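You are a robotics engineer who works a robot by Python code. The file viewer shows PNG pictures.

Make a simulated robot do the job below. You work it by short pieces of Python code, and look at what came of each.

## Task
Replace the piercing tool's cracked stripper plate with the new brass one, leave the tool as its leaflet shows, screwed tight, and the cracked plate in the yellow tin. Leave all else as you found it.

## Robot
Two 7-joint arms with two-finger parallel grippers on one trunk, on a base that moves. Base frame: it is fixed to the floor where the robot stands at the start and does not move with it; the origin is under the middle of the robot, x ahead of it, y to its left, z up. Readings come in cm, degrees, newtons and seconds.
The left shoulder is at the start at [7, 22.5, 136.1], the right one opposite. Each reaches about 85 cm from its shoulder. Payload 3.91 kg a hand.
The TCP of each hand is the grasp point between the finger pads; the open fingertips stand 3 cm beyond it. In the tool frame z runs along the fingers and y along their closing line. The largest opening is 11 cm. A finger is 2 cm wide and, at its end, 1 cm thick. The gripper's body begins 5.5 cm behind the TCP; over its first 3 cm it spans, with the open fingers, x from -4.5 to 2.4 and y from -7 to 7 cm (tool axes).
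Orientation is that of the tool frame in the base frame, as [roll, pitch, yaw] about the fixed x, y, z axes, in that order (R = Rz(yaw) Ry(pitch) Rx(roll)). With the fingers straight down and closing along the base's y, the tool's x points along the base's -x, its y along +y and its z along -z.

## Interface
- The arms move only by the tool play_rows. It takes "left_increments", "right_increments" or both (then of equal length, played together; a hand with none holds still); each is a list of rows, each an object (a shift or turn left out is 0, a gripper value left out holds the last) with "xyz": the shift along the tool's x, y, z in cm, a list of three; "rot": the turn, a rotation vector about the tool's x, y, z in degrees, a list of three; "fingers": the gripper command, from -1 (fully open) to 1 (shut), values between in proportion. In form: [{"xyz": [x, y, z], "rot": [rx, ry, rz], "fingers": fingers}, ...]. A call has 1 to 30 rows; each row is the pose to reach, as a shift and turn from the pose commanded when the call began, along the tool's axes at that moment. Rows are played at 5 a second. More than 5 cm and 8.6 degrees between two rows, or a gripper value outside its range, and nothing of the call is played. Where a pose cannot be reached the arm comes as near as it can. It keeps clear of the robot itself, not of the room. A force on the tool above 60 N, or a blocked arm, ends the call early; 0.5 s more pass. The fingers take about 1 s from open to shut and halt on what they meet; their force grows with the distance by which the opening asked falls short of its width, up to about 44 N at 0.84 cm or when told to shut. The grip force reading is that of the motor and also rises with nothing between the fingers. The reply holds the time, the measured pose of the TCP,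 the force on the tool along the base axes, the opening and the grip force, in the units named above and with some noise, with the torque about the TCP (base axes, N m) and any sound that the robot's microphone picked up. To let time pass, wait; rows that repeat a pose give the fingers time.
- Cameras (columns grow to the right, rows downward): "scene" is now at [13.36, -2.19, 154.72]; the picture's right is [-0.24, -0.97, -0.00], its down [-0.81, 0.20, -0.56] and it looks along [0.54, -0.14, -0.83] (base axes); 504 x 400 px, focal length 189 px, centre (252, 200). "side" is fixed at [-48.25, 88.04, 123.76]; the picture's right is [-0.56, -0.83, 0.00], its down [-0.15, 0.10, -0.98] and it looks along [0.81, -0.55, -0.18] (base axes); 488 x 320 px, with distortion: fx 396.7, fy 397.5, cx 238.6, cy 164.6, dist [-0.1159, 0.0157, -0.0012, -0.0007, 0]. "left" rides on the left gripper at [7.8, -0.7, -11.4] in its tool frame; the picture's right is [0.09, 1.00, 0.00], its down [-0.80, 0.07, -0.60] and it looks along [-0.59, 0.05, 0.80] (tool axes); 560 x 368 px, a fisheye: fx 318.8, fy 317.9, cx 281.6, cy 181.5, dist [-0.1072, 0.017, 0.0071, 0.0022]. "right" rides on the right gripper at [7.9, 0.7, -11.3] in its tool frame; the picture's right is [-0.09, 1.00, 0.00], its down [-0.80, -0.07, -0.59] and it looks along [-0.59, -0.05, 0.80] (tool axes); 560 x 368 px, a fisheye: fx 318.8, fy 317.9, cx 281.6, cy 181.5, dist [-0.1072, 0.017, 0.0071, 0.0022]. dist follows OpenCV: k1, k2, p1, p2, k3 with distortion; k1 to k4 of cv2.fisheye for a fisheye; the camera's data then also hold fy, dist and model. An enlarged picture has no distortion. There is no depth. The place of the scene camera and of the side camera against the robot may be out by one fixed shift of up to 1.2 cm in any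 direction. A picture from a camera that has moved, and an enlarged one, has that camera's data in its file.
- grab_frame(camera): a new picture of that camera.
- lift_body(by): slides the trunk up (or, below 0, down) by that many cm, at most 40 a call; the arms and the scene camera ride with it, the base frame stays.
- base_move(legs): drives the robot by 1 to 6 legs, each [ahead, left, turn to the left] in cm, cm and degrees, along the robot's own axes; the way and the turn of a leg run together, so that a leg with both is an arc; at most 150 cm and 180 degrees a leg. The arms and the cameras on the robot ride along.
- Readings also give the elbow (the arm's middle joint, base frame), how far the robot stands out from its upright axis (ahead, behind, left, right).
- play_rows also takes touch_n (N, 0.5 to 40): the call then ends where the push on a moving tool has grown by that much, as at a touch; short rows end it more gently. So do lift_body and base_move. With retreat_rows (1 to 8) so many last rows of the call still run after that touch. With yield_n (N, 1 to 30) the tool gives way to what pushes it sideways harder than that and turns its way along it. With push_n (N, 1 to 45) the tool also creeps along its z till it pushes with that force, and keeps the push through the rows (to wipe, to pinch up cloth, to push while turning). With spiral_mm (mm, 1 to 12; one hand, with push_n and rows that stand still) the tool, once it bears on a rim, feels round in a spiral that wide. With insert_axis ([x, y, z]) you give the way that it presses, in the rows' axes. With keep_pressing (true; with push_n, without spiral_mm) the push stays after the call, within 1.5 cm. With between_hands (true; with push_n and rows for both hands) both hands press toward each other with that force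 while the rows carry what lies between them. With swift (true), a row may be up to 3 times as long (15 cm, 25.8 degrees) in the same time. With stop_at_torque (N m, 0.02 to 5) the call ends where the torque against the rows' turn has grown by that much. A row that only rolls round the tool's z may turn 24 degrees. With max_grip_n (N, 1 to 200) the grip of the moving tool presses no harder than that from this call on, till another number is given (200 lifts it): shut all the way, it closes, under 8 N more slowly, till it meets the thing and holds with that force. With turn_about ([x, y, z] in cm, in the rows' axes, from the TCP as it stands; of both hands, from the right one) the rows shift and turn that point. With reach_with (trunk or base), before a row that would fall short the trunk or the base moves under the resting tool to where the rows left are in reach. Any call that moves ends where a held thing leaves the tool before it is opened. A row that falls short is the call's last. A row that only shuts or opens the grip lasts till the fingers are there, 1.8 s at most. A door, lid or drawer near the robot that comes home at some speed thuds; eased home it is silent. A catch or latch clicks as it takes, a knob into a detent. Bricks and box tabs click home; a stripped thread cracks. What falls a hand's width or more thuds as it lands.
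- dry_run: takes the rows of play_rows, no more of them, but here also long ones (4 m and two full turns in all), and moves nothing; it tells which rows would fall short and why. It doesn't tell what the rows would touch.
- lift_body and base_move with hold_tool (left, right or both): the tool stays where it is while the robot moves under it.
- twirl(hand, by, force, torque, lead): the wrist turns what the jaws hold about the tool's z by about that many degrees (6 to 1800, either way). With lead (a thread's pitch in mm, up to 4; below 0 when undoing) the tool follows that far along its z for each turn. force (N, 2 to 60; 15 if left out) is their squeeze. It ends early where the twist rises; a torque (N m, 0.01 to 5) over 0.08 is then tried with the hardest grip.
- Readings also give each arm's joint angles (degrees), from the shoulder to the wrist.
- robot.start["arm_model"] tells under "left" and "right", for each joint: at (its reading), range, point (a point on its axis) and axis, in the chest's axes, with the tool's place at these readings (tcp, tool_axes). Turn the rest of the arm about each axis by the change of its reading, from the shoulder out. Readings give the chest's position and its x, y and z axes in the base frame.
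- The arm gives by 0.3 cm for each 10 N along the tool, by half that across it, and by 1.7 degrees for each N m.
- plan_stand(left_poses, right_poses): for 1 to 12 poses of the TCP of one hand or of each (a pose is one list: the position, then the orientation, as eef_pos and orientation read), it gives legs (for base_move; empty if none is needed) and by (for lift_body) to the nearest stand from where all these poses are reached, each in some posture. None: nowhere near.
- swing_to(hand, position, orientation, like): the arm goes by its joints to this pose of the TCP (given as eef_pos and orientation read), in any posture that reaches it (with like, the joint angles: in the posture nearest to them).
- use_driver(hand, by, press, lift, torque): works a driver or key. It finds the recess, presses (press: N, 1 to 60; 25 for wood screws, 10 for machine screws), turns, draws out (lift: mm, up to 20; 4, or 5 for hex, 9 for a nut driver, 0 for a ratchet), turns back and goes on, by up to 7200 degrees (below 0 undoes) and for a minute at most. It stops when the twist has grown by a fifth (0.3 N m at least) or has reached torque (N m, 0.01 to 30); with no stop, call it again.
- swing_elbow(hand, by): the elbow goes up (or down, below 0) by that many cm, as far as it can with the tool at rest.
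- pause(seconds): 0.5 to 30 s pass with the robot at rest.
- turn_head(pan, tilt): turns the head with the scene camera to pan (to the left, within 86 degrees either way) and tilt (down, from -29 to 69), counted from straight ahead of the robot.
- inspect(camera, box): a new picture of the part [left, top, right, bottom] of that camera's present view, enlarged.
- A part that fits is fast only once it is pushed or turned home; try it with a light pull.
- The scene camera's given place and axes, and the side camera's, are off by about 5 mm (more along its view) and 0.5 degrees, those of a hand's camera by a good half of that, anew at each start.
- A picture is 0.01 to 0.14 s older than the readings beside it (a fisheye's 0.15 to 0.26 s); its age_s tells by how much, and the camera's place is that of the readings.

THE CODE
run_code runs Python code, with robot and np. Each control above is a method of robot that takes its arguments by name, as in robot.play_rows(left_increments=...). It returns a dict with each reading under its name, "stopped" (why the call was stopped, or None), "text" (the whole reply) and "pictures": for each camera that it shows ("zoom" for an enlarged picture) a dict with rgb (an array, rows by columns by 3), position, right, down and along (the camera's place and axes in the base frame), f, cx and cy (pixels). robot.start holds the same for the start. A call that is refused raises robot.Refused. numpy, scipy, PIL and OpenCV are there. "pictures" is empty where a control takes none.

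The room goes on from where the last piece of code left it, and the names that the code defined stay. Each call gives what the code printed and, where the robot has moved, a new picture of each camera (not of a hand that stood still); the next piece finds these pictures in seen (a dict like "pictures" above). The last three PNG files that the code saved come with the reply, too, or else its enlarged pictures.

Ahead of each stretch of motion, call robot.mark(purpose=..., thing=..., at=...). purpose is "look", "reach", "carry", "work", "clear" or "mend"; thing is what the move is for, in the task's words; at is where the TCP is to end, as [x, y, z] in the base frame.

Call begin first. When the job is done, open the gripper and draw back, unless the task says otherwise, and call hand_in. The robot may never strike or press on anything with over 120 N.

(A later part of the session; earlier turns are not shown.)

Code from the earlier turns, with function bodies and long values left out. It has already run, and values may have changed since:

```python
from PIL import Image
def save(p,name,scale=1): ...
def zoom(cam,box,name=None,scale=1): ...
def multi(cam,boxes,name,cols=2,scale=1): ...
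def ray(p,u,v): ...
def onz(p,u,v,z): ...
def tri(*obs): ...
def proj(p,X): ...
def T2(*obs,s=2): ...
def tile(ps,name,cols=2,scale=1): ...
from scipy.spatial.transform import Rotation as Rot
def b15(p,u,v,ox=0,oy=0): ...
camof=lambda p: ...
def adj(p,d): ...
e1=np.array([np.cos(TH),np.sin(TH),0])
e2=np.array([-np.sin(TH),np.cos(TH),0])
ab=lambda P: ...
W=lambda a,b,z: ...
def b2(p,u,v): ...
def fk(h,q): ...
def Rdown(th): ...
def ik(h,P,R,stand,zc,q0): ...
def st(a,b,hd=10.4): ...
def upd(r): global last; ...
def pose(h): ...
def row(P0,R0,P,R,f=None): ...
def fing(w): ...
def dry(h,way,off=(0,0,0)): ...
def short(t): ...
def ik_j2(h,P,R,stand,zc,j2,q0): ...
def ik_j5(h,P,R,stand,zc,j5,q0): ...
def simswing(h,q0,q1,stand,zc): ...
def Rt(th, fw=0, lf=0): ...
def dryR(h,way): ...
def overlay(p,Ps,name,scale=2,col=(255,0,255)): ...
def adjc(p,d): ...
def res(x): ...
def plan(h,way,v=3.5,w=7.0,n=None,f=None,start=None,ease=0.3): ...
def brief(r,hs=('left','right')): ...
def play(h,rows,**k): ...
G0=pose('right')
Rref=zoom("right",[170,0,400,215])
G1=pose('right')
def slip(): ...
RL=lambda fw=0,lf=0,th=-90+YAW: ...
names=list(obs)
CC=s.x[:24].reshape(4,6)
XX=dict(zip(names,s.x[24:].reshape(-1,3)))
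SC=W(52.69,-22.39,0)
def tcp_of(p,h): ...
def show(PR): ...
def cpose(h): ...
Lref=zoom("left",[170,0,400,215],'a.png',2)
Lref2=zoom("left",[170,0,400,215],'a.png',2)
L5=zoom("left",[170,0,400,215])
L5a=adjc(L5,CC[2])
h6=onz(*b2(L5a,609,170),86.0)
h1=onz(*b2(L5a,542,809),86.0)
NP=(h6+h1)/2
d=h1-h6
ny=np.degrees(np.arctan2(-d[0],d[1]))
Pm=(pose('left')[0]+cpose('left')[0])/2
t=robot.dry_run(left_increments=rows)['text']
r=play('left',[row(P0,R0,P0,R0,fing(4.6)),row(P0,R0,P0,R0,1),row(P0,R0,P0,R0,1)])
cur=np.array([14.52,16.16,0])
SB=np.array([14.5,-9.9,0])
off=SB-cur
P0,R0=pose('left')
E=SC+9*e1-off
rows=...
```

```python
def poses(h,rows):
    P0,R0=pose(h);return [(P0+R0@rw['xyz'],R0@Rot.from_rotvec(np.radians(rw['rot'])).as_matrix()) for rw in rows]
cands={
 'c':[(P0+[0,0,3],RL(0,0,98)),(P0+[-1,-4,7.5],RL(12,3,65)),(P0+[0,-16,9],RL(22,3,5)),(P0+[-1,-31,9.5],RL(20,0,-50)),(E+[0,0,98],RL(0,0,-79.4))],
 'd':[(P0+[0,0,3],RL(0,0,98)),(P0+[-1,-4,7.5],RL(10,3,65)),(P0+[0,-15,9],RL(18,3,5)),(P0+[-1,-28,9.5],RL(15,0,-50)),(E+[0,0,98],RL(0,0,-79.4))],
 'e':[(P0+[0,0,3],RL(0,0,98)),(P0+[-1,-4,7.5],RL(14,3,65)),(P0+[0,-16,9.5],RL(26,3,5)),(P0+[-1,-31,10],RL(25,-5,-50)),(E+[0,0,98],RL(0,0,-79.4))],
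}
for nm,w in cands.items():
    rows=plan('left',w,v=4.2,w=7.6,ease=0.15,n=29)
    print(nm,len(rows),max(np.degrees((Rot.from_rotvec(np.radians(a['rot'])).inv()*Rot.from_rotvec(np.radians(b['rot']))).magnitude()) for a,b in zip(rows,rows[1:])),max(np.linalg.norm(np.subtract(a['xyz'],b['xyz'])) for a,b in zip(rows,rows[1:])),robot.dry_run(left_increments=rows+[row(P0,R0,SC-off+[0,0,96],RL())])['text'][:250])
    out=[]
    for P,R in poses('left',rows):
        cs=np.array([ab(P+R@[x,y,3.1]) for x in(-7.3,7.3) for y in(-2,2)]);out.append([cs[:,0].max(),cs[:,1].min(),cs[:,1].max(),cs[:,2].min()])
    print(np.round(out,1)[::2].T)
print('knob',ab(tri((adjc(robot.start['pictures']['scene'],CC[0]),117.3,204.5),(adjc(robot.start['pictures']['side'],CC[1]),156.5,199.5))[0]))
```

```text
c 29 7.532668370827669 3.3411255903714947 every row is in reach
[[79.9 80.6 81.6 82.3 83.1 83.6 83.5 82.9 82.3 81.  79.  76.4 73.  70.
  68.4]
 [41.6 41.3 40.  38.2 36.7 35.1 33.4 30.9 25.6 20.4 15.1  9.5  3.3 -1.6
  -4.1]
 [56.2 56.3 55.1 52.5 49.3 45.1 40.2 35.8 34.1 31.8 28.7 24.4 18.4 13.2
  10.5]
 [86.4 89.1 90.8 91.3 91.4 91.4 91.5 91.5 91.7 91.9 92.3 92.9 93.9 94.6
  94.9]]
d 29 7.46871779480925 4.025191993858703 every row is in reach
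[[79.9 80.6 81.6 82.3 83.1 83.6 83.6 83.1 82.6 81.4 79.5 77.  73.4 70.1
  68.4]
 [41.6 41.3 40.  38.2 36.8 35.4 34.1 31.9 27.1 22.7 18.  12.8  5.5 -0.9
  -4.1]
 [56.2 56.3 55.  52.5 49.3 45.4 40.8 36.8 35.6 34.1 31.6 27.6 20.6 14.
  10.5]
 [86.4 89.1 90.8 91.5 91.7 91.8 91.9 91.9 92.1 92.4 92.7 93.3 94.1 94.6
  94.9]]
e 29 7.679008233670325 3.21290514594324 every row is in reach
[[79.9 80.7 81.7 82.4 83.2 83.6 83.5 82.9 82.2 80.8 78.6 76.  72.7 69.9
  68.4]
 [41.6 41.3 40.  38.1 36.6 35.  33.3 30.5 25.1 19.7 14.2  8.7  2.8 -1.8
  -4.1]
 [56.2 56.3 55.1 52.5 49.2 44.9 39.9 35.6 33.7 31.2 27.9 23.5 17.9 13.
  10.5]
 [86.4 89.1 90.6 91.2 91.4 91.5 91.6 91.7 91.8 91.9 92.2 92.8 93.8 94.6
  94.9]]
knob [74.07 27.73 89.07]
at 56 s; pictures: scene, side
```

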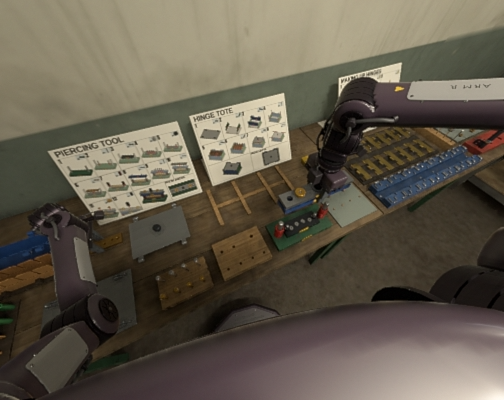

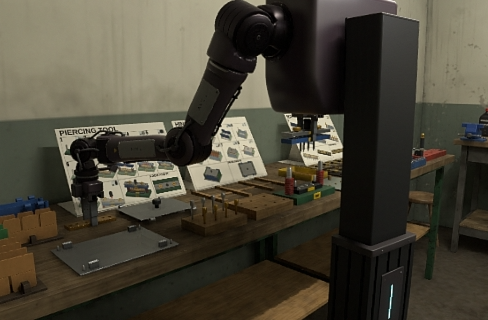

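```python
w=[(P0+[0,0,3.3],RL(0,0,98)),(P0+[-1,-4,8.2],RL(13,3,65)),(P0+[0,-16,10],RL(23,3,5)),(P0+[-1,-31,10.2],RL(21,0,-50)),(E+[0,0,98],RL(0,0,-79.4))]
rows=plan('left',w,v=4.2,w=7.6,ease=0.15,n=29)
t=robot.dry_run(left_increments=rows+[row(P0,R0,SC-off+[0,0,96],RL())])['text'];print(t)
if 'every row' in t:
    robot.mark(purpose="carry",thing="new brass stripper plate",at=list(SC+[0,0,93]))
    r=play('left',rows)
    if r['stopped'] is None:
        r=upd(robot.base_move(legs=[[0.0,-26.0,0]]));brief(r);print(r['robot x, y, heading'])
slip()
L8=zoom("left",[170,0,400,215],'a.png',2)
D14=zoom("side",[260,140,340,200],'b.png',2)
```

```text
every row is in reach
t 63.6 stopped None
left [64.64, 15.02, 98.05] [179.8, 0.0, 100.7] F [0.2, -1.2, -4.3] T [0.01, 0.01, 0.02] open 3.97 44.2 q [22.8, -7.7, -34.6, 82.4, 24.2, -106.4, -67.3]
  > left joints allow a turn about the tool's z of: [0.0, -30.0]
t 65.8 stopped None
left [64.71, -10.19, 98.0] [179.8, 0.2, 101.0] F [0.1, -0.1, -4.3] T [0.0, -0.01, 0.02] open 3.97 44.0 q [22.8, -7.7, -34.5, 82.4, 24.2, -106.3, -67.3]
right [56.99, -38.93, 108.49] [-179.8, -0.2, -79.7] F [0.2, 1.1, -26.7] T [0.0, 0.02, 0.03] open 4.62 44.1 q [122.6, 59.7, -131.8, 115.2, -71.5, 8.2, 40.4]
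[14.23, -9.26, -0.5]
slip px [(0, 0, 0.93), (1, -1, 0.97), (0, 0, 0.9)]
at 66 s; pictures: scene, right, left, side, a.png, b.png
```

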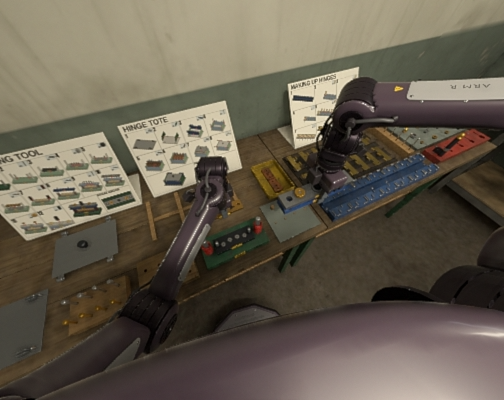

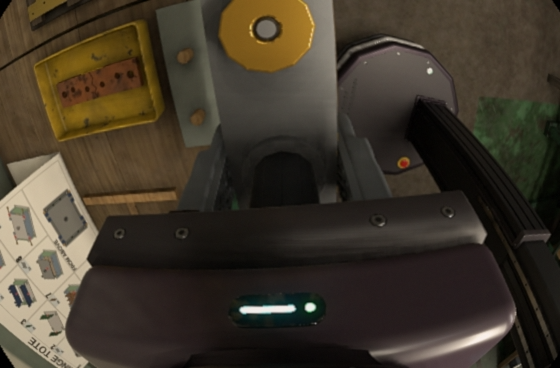

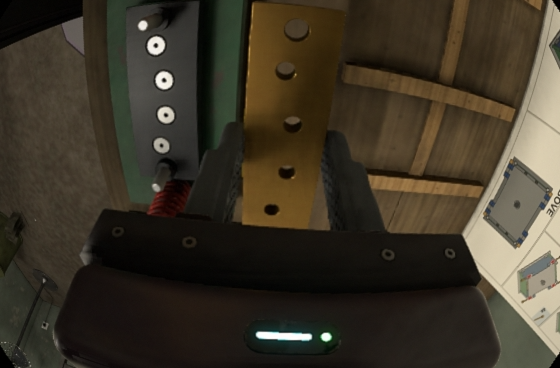

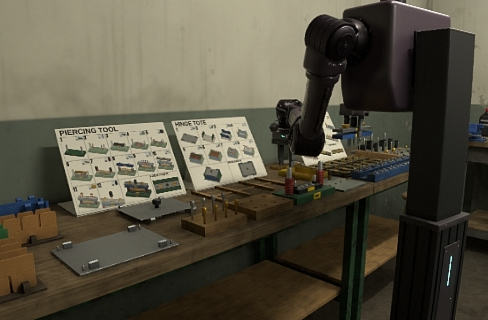

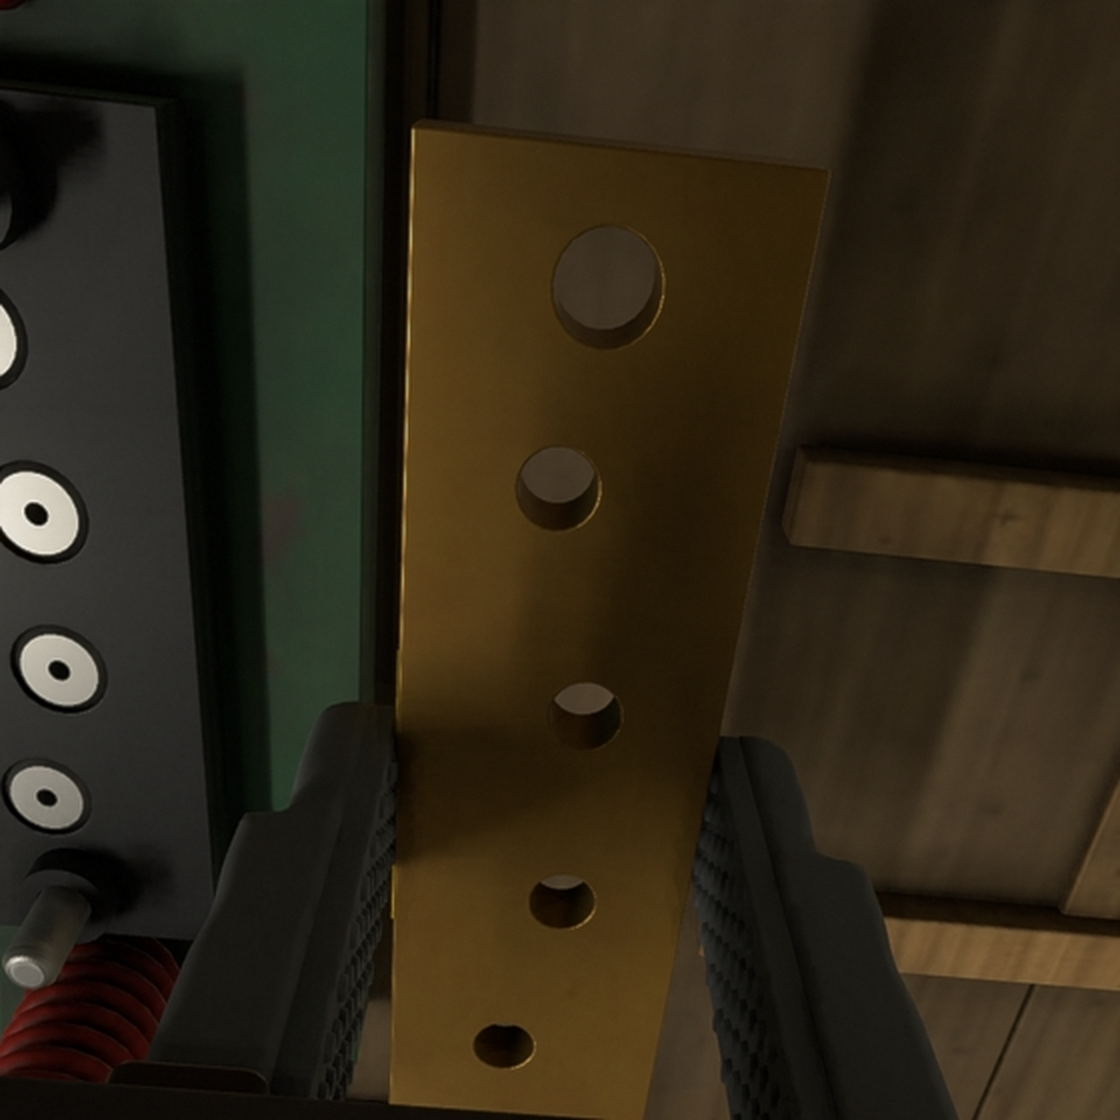

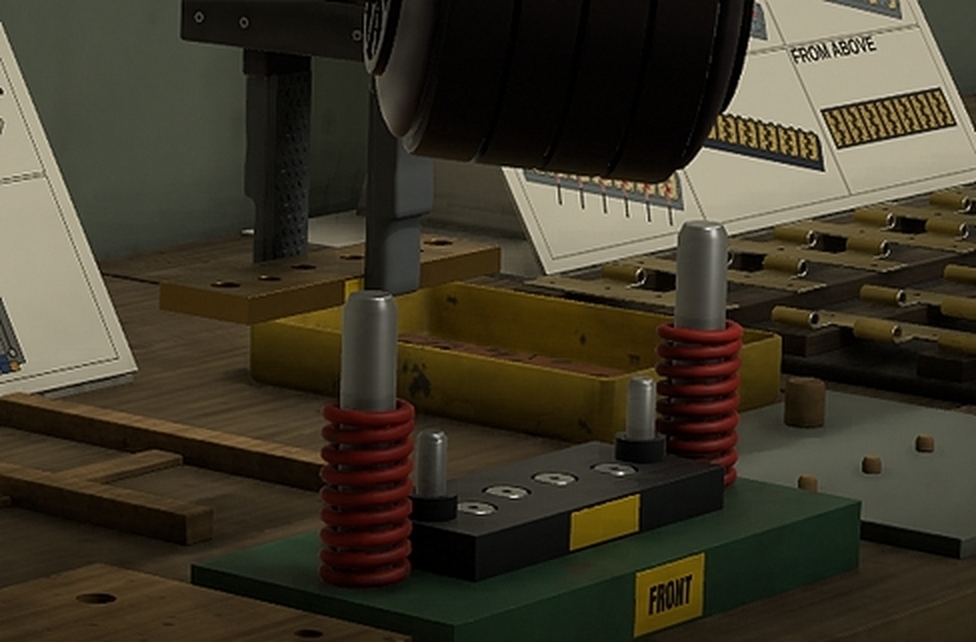

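```python
def mpose(h):
    a,b=pose(h),cpose(h);return (a[0]+b[0])/2,Rot.from_matrix([a[1],b[1]]).mean().as_matrix()
print(*show(pose('left')),*show(cpose('left')))
H=W(52.63,-22.38,95.45)
rows=plan('left',[(H+4*e1+[0,0,2],RL(0,0,-79.5)),(H+0.6*e1+[0,0,1.1],RL(0,0,-79.5)),(H,RL(0,0,-79.5))],v=1.6,ease=0.35,start=mpose('left'))
P0,R0=pose('left')
t=robot.dry_run(left_increments=rows+[row(P0,R0,H-[0,0,2.6],RL(0,0,-79.5))])['text'];print(len(rows),t)
if 'every row' in t: r=play('left',rows)
print(*show(pose('left')),*show(cpose('left')))
L9=zoom("left",[170,0,400,215],'a.png',2)
D15=zoom("side",[285,160,335,195],'b.png',2)
```

```text
[ 61.81 -21.7   98.  ] [179.8   0.2 101. ] [ 61.47 -22.3   98.09] [179.76  -0.13 100.77]
10 every row is in reach
t 69.2 stopped None
left [55.82, -12.41, 95.55] [179.8, -0.2, 100.4] F [0.0, 0.0, -4.3] T [0.0, 0.02, -0.02] open 3.97 44.6 q [12.3, -1.9, -45.1, 95.0, 26.0, -106.2, -59.7]
  > left joints allow a turn about the tool's z of: [90.0, -20.0]
[ 52.66 -22.28  95.55] [179.8  -0.2 100.4] [ 52.59 -22.16  95.58] [179.84  -0.21 100.27]
at 69 s; pictures: scene, left, side, a.png, b.png
```

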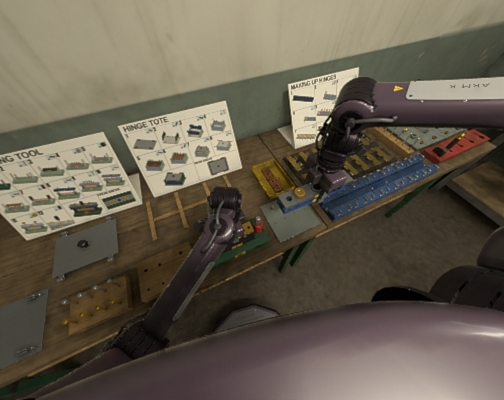

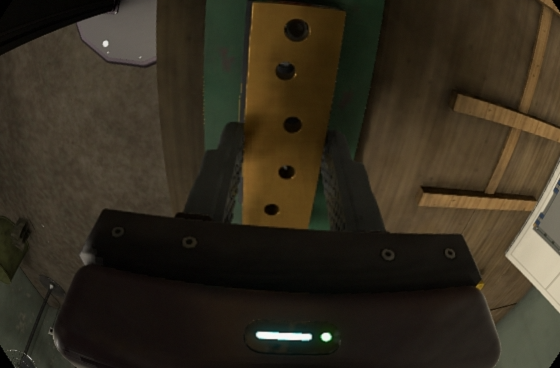

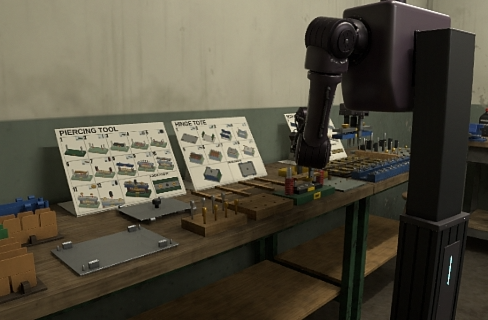

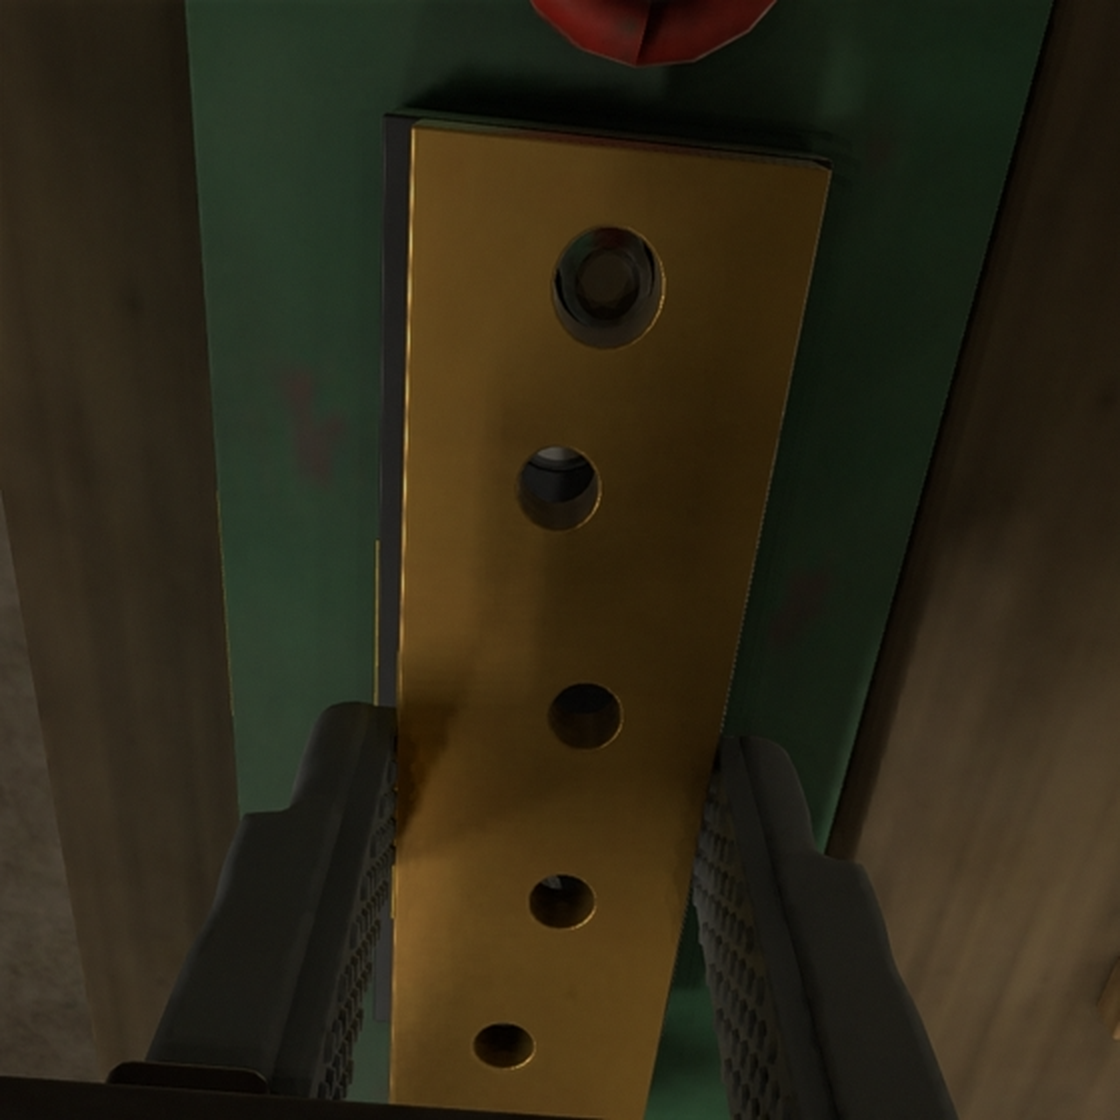

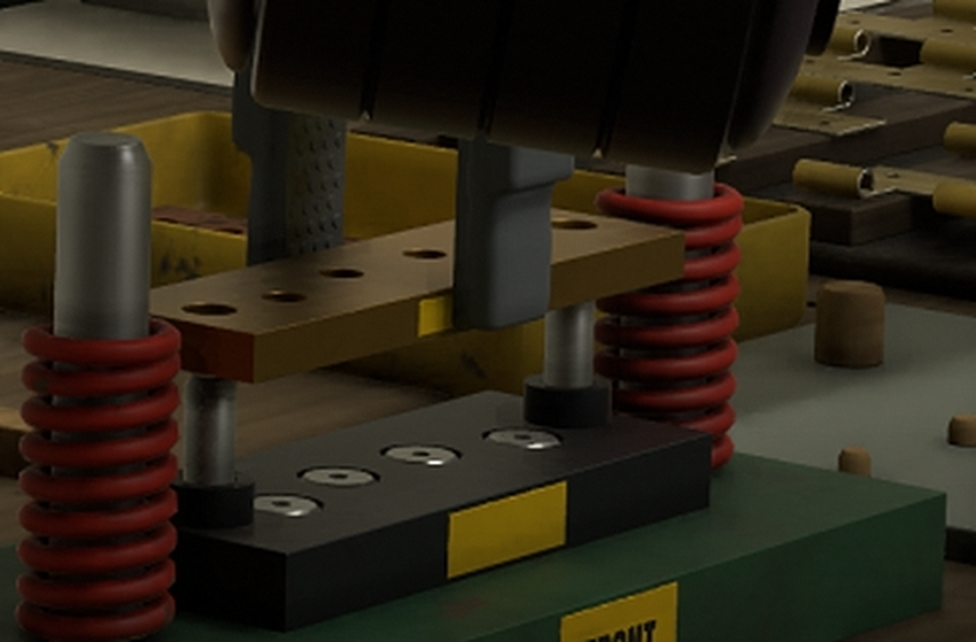

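```python
Z=zoom("left",[262,0,332,62]);im=np.clip((Z['rgb']/255.)**0.55*255,0,255).astype(np.uint8);Image.fromarray(im).resize((1120,1120),Image.LANCZOS).save('a.png')
Z2=zoom("left",[225,150,325,235]);im=np.clip((Z2['rgb']/255.)**0.55*255,0,255).astype(np.uint8);Image.fromarray(im).resize((1120,1120),Image.LANCZOS).save('b.png')
def meas(p,zt,hole,dow,pl,die):
    pa=adjc(p,CC[2]);z=tcp_of(p,'left')[0][2]-2.12 if zt is None else zt
    f=lambda uv,z:ab(onz(*b2(pa,*uv),z))
    yaw=lambda A,B:np.degrees(np.arctan2(-(A-B)[0],(A-B)[1]))
    print('hole',f(hole,z),'dowel',f(dow,91.9),'diff',(f(hole,z)-f(dow,91.9))[:2])
    A,B=f(pl[0],z),f(pl[1],z);Cc,D=f(die[0],89.05),f(die[1],89.05)
    print(' holes h0,h3',A,B,'yaw',yaw(A,B),' die edge',Cc,D,'yaw',yaw(Cc,D))
meas(Lref,None,(611,284),(613,304),[(560,486),(501,1045)],[(359,102),(356,580)])
meas(Lref2,None,(611,284),(610,270),[(560,486),(501,1045)],[(391,97),(372,1008)])
meas(L9,None,(608,286),(604,281),[(558,488),(504,1045)],[(385,115),(375,1020)])
```

```text
hole [ 52.61 -16.29  90.87] dowel [ 52.6  -16.31  91.9 ] diff [0.01 0.02]
 holes h0,h3 [ 52.32 -18.28  90.87] [ 52.3  -26.37  90.87] yaw -0.14297262411006975  die edge [ 49.87 -15.1   89.05] [ 49.87 -20.23  89.05] yaw 0.061179557978099985
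hole [ 52.45 -16.31  93.49] dowel [ 52.5  -16.38  91.9 ] diff [-0.05  0.07]
 holes h0,h3 [ 52.16 -18.3   93.49] [ 52.15 -26.38  93.49] yaw -0.08573125278996935  die edge [ 49.73 -15.14  89.05] [ 49.74 -29.58  89.05] yaw 0.010499007113593061
hole [ 52.57 -16.18  93.46] dowel [ 52.61 -16.34  91.9 ] diff [-0.04  0.16]
 holes h0,h3 [ 52.27 -18.18  93.46] [ 52.25 -26.22  93.46] yaw -0.08502442156469905  die edge [ 49.86 -15.15  89.05] [ 49.88 -29.65  89.05] yaw 0.08281338316312573
at 69 s; pictures: a.png, b.png
```

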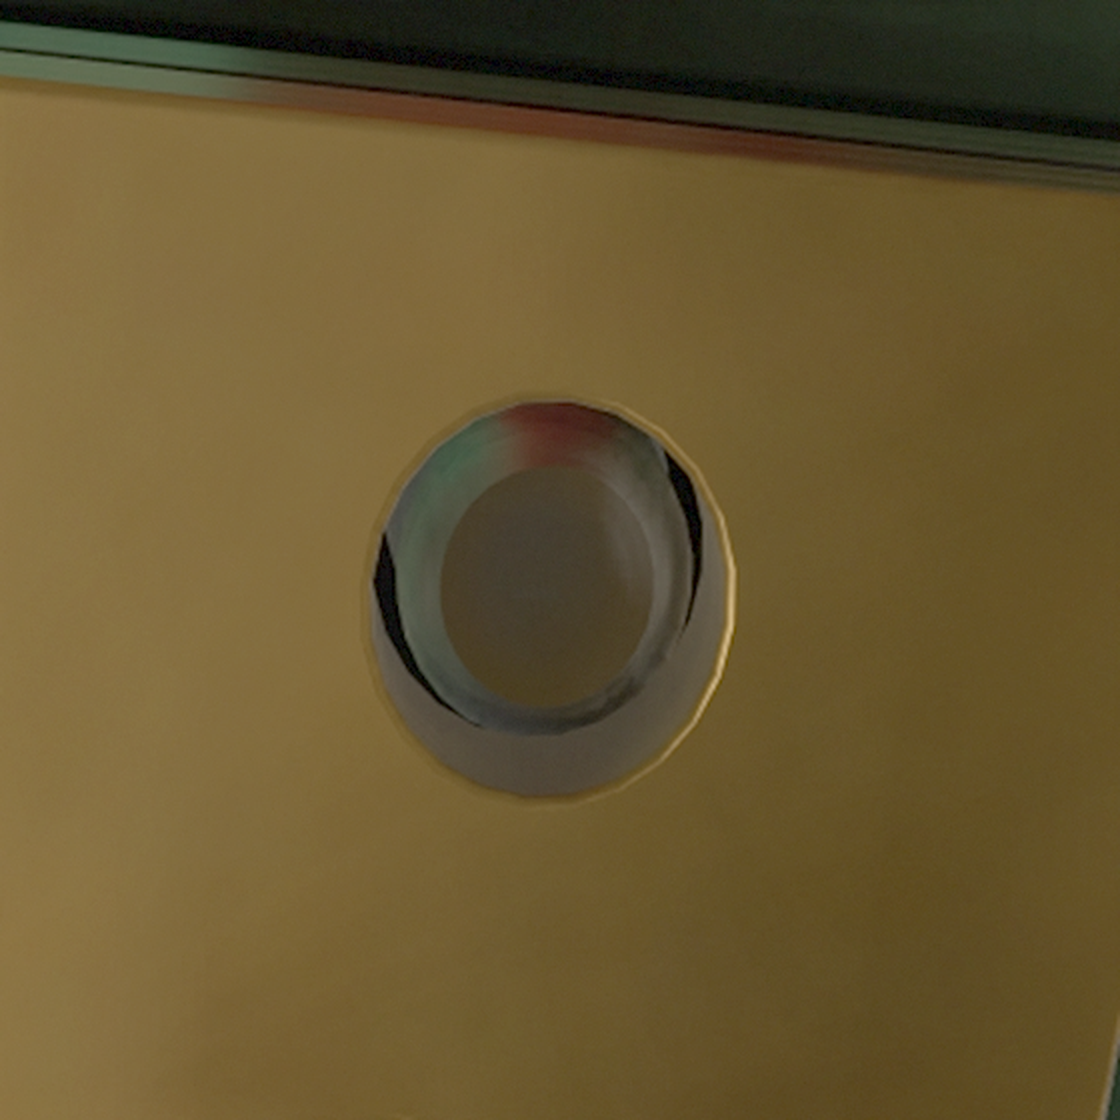

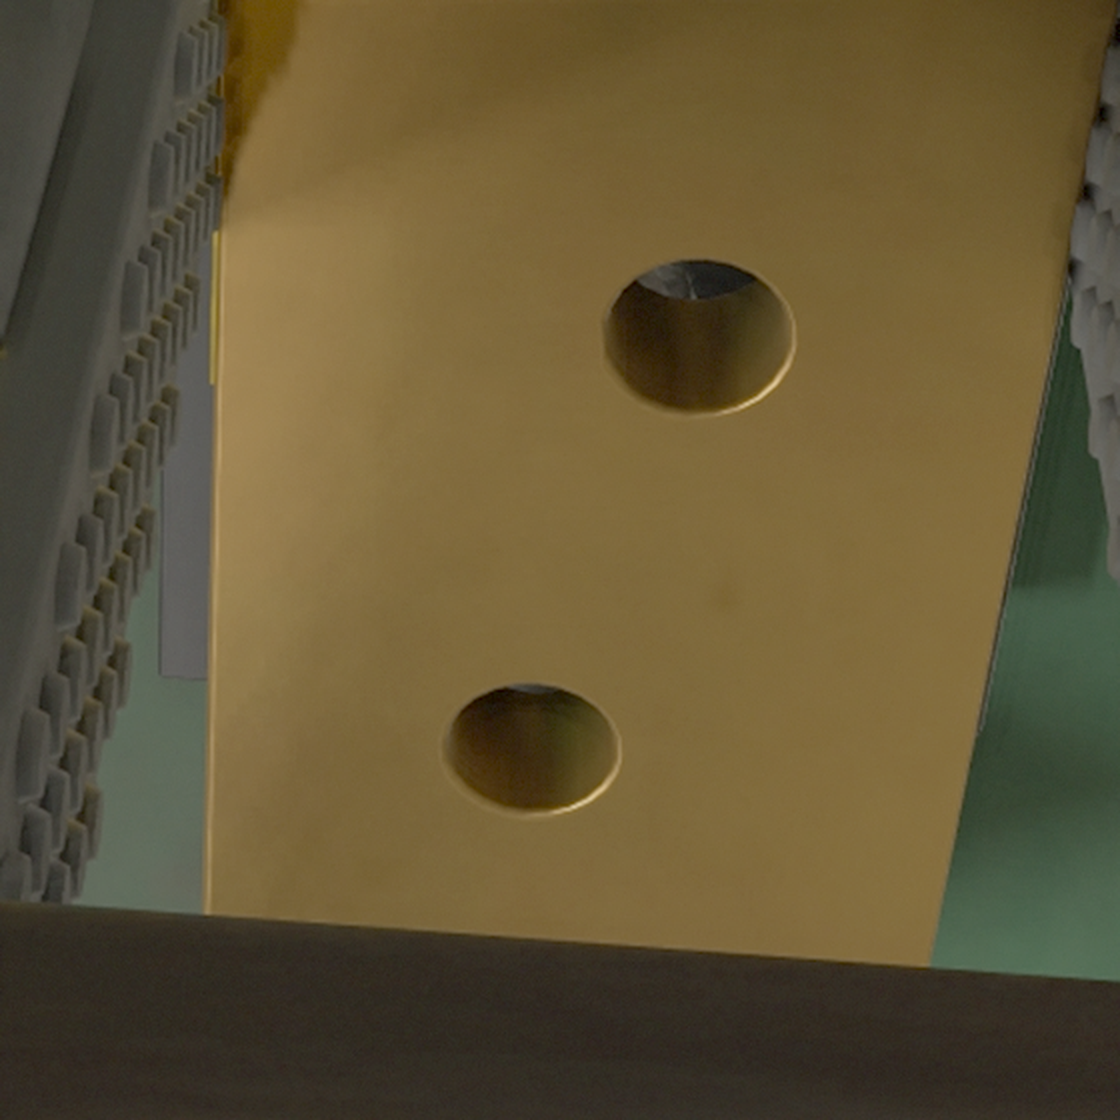

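```python
robot.mark(purpose="work",thing="new brass stripper plate",at=list(SC+[0,0,93]))
P0,R0=mpose('left');dl=0.045*e1-0.145*e2
r=play('left',[row(P0,R0,P0+dl-[0,0,z],R0) for z in (0.05,0.15,0.3,0.45,0.6,0.8,1.05,1.3,1.6,1.9,2.2,2.45,2.65,2.85,3.0)],touch_n=5)
print(*show(pose('left')),*show(cpose('left')))
L10=zoom("left",[170,0,400,215],'a.png',2)
D16=zoom("side",[285,160,335,195],'b.png',2)
```

```text
t 72.6 stopped stopped in row 14 (left hand): the force on the tool changed by as much as was asked; the commanded pose now lies on the row's line, as far along as the tool got
left [55.95, -12.52, 93.08] [179.9, -0.2, 100.4] F [1.0, 0.1, -4.5] T [-0.03, 0.01, -0.01] open 3.97 42.9 q [10.8, -2.8, -44.2, 91.8, 25.5, -102.2, -60.2]
  > left joints allow a turn about the tool's z of: [100.0, -20.0]
  > stopped in row 14 (left hand): the force on the tool changed by as much as was asked; the commanded pose now lies on the row's line, as far along as the tool got
[ 52.77 -22.41  93.08] [179.9  -0.2 100.4] [ 52.61 -22.32  93.07] [179.96  -0.21 100.29]
at 73 s; pictures: scene, left, side, a.png, b.png
```

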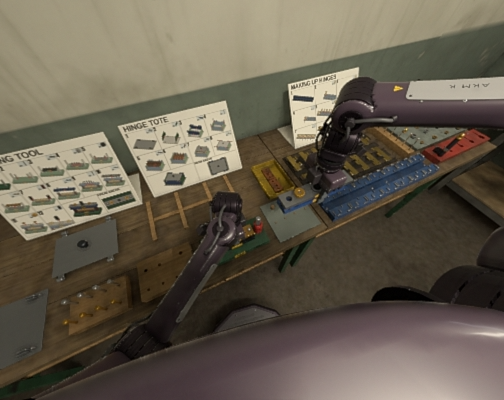

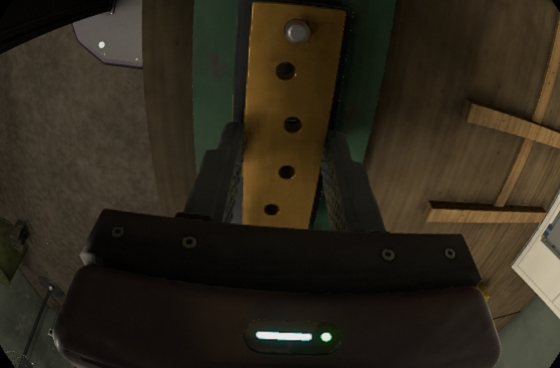

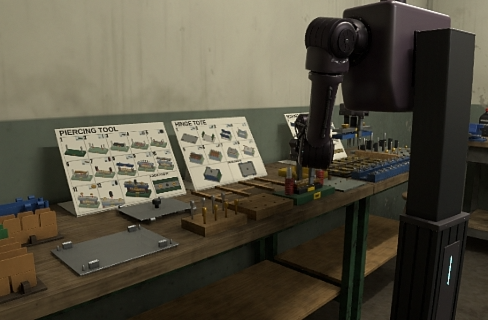

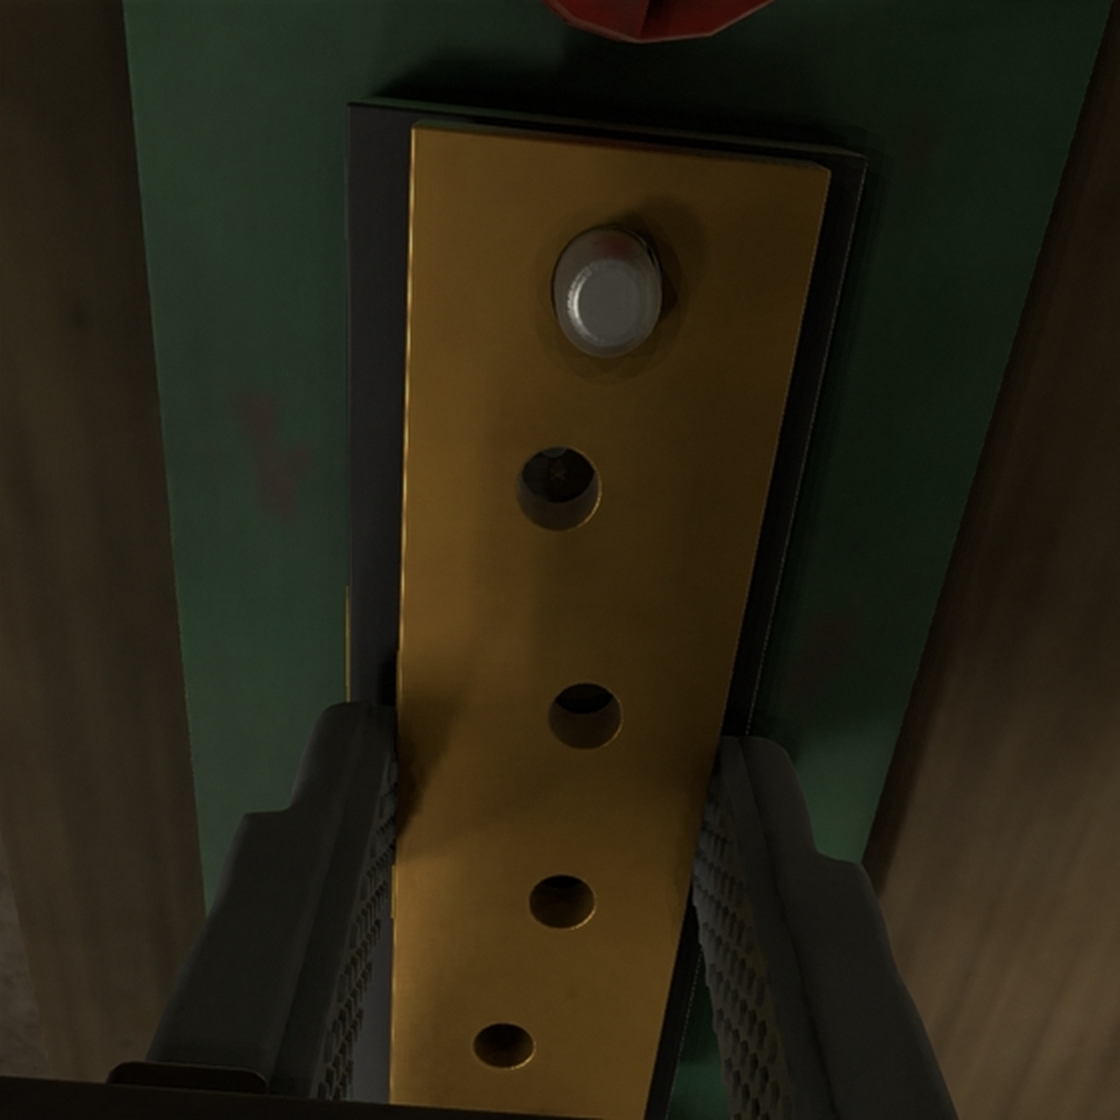

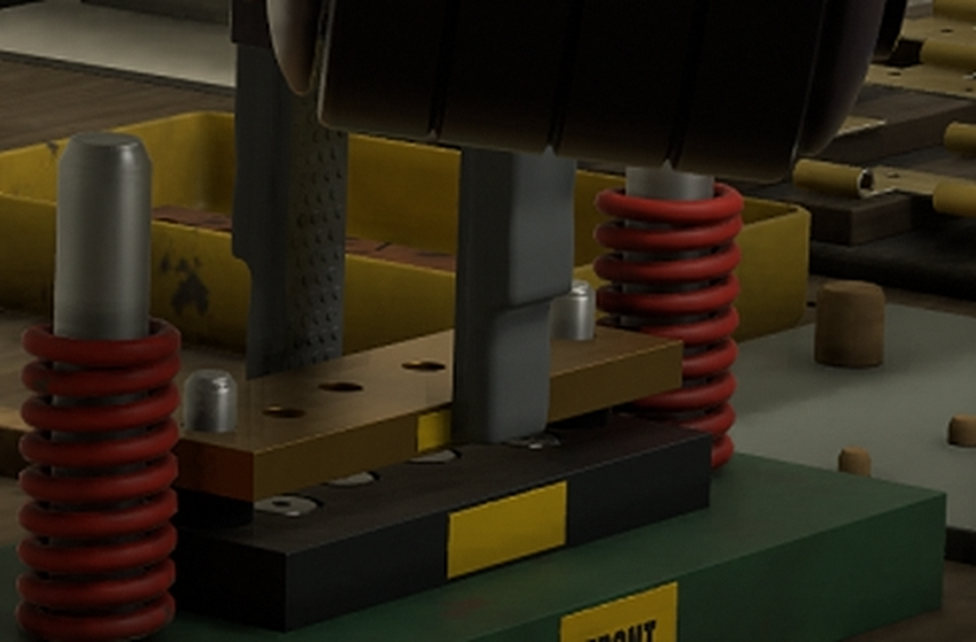

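```python
print('seated grip',*show(G0),*show(tcp_of(Rref,'right')),'up',*show(G1))
PL,RLh=pose('left');PR,RR=mpose('right');print(*show(pose('right')),*show(cpose('right')))
LE=W(65,16,101.5)
lrows=[row(PL,RLh,PL,RLh,fing(5.8))]*3+plan('left',[(PL+[0,0,3.2],RL(0,0,-79.5)),(PL+7*e1+2*e2+[0,0,7.6],RL(5,0,-79.5)),(LE,RL(12,0,-79.5))],v=3.7,ease=0.25)
GT=W(52.72,-22.37,0);Rg=Rdown(100.7)
rr=plan('right',[(GT-8*e2+[0,0,107.6],Rg),(GT-1.2*e2+[0,0,105.5],Rg),(GT+[0,0,103],Rg),(GT+[0,0,101.0],Rg)],v=2.6,ease=0.3,start=(PR,RR))
d0=9;hold={'xyz':[0,0,0],'rot':[0,0,0]}
rrows=[hold]*d0+rr;n=max(len(rrows),len(lrows));rrows+=[rrows[-1]]*(n-len(rrows));lrows+=[lrows[-1]]*(n-len(lrows))
for (a,_),(b,_) in zip(poses('left',lrows),poses('right',rrows)): print(ab(a),ab(b))
t=robot.dry_run(left_increments=lrows,right_increments=rrows)['text'];print(n,t)
```

```text
seated grip [ 52.69 -22.38  96.45] [180.    0.  -79.3] [ 52.83 -22.22  96.34] [179.95   0.03 -79.28] up [ 52.68 -22.35  98.7 ] [179.7  -0.1 -79.3]
[ 48.95 -49.07 108.54] [-179.9   -0.1  -79.7] [ 48.96 -48.94 108.34] [-179.9     0.02  -79.63]
[ 52.77 -22.41  93.08] [ 48.95 -49.07 108.54]
[ 52.77 -22.41  93.08] [ 48.95 -49.07 108.54]
[ 52.77 -22.41  93.08] [ 48.95 -49.07 108.54]
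[ 52.77 -22.41  93.91] [ 48.95 -49.07 108.54]
[ 52.77 -22.41  95.4 ] [ 48.95 -49.07 108.54]
[ 53.06 -22.39  97.04] [ 48.95 -49.07 108.54]
[ 55.69 -22.03  98.95] [ 48.95 -49.07 108.54]
[ 59.27 -20.99 100.48] [ 48.95 -49.07 108.54]
[ 59.98 -19.26 100.79] [ 48.95 -49.07 108.54]
[ 60.36 -17.18 100.95] [ 49.06 -48.61 108.54]
[ 60.78 -14.79 101.08] [ 49.27 -47.69 108.53]
[ 61.24 -12.07 101.19] [ 49.58 -46.33 108.52]
[ 61.74  -9.03 101.28] [ 49.97 -44.53 108.49]
[ 62.26  -5.67 101.36] [ 50.44 -42.31 108.42]
[ 62.8   -1.97 101.41] [ 50.94 -39.85 108.33]
[ 63.35   2.06 101.45] [ 51.42 -37.41 108.2 ]
[ 63.9    6.29 101.48] [ 51.88 -35.   108.05]
[ 64.34  10.   101.49] [ 52.32 -32.6  107.87]
[ 64.67  12.93 101.5 ] [ 52.76 -30.22 107.66]
[ 64.89  14.96 101.5 ] [ 52.91 -27.59 107.21]
[ 65.   16.  101.5] [ 52.79 -25.05 106.4 ]
[ 65.   16.  101.5] [ 52.73 -23.45 105.38]
[ 65.   16.  101.5] [ 52.73 -22.55 103.73]
[ 65.   16.  101.5] [ 52.73 -22.45 102.42]
[ 65.   16.  101.5] [ 52.73 -22.45 101.53]
[ 65.   16.  101.5] [ 52.73 -22.45 101.07]
26 every row is in reach
at 73 s; pictures: scene, side
```

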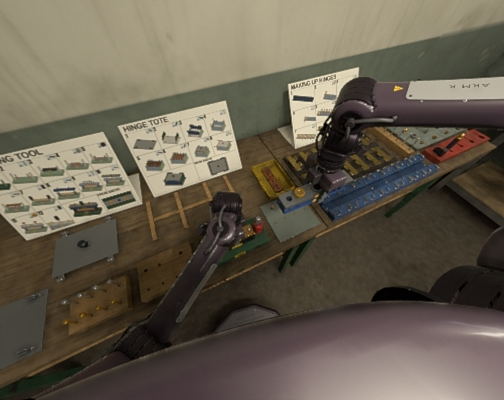

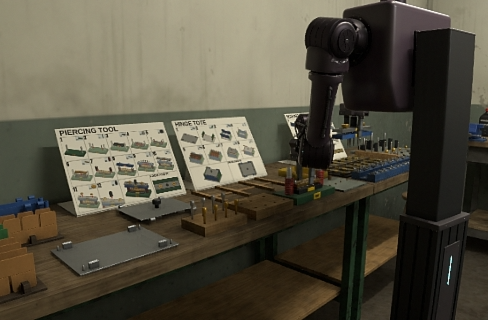

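```python
robot.mark(purpose="clear",thing="new brass stripper plate",at=list(LE))
r=play('left',lrows[:21])
if r['stopped'] is None:
    robot.mark(purpose="carry",thing="piercing tool's top half",at=list(GT+[0,0,101]))
    PR,RR=mpose('right')
    rr=plan('right',[(GT-8*e2+[0,0,107.6],Rg),(GT-1.2*e2+[0,0,105.5],Rg),(GT+[0,0,103],Rg),(GT+[0,0,101.0],Rg)],v=2.6,ease=0.3,start=(PR,RR))
    r=play('right',rr)
print(*show(pose('right')),*show(cpose('right')))
R5=slip();save(R5,'a.png',2)
D17=zoom("side",[270,135,352,205],'b.png',2)
S11=zoom("scene",[188,195,278,272],'c.png',2)
```

```text
t 78.5 stopped None
left [60.93, 27.44, 101.26] [168.4, 2.3, 100.2] F [-0.6, -0.3, -0.7] T [0.01, 0.0, 0.0] open 5.77 0.1 q [5.2, 1.8, 19.5, 110.0, 17.4, -104.8, -115.2]
  > left joints allow a turn about the tool's z of: [80.0, -80.0]
t 83.2 stopped None
right [55.83, -12.52, 100.75] [-180.0, -0.4, -79.3] F [-0.3, 0.2, -27.5] T [0.02, -0.03, -0.03] open 4.62 43.9 q [100.3, 14.0, -118.4, 102.7, -63.0, 3.9, 76.2]
  > right joints allow a turn about the tool's z of: [100.0, -260.0]
[ 52.65 -22.39 100.75] [-180.    -0.4  -79.3] [ 52.72 -22.48 100.82] [179.98  -0.44 -79.48]
slip px [(0, 0, 0.95), (0, 0, 0.99), (0, 0, 0.95)]
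at 83 s; pictures: scene, right, left, side, a.png, b.png, c.png
```

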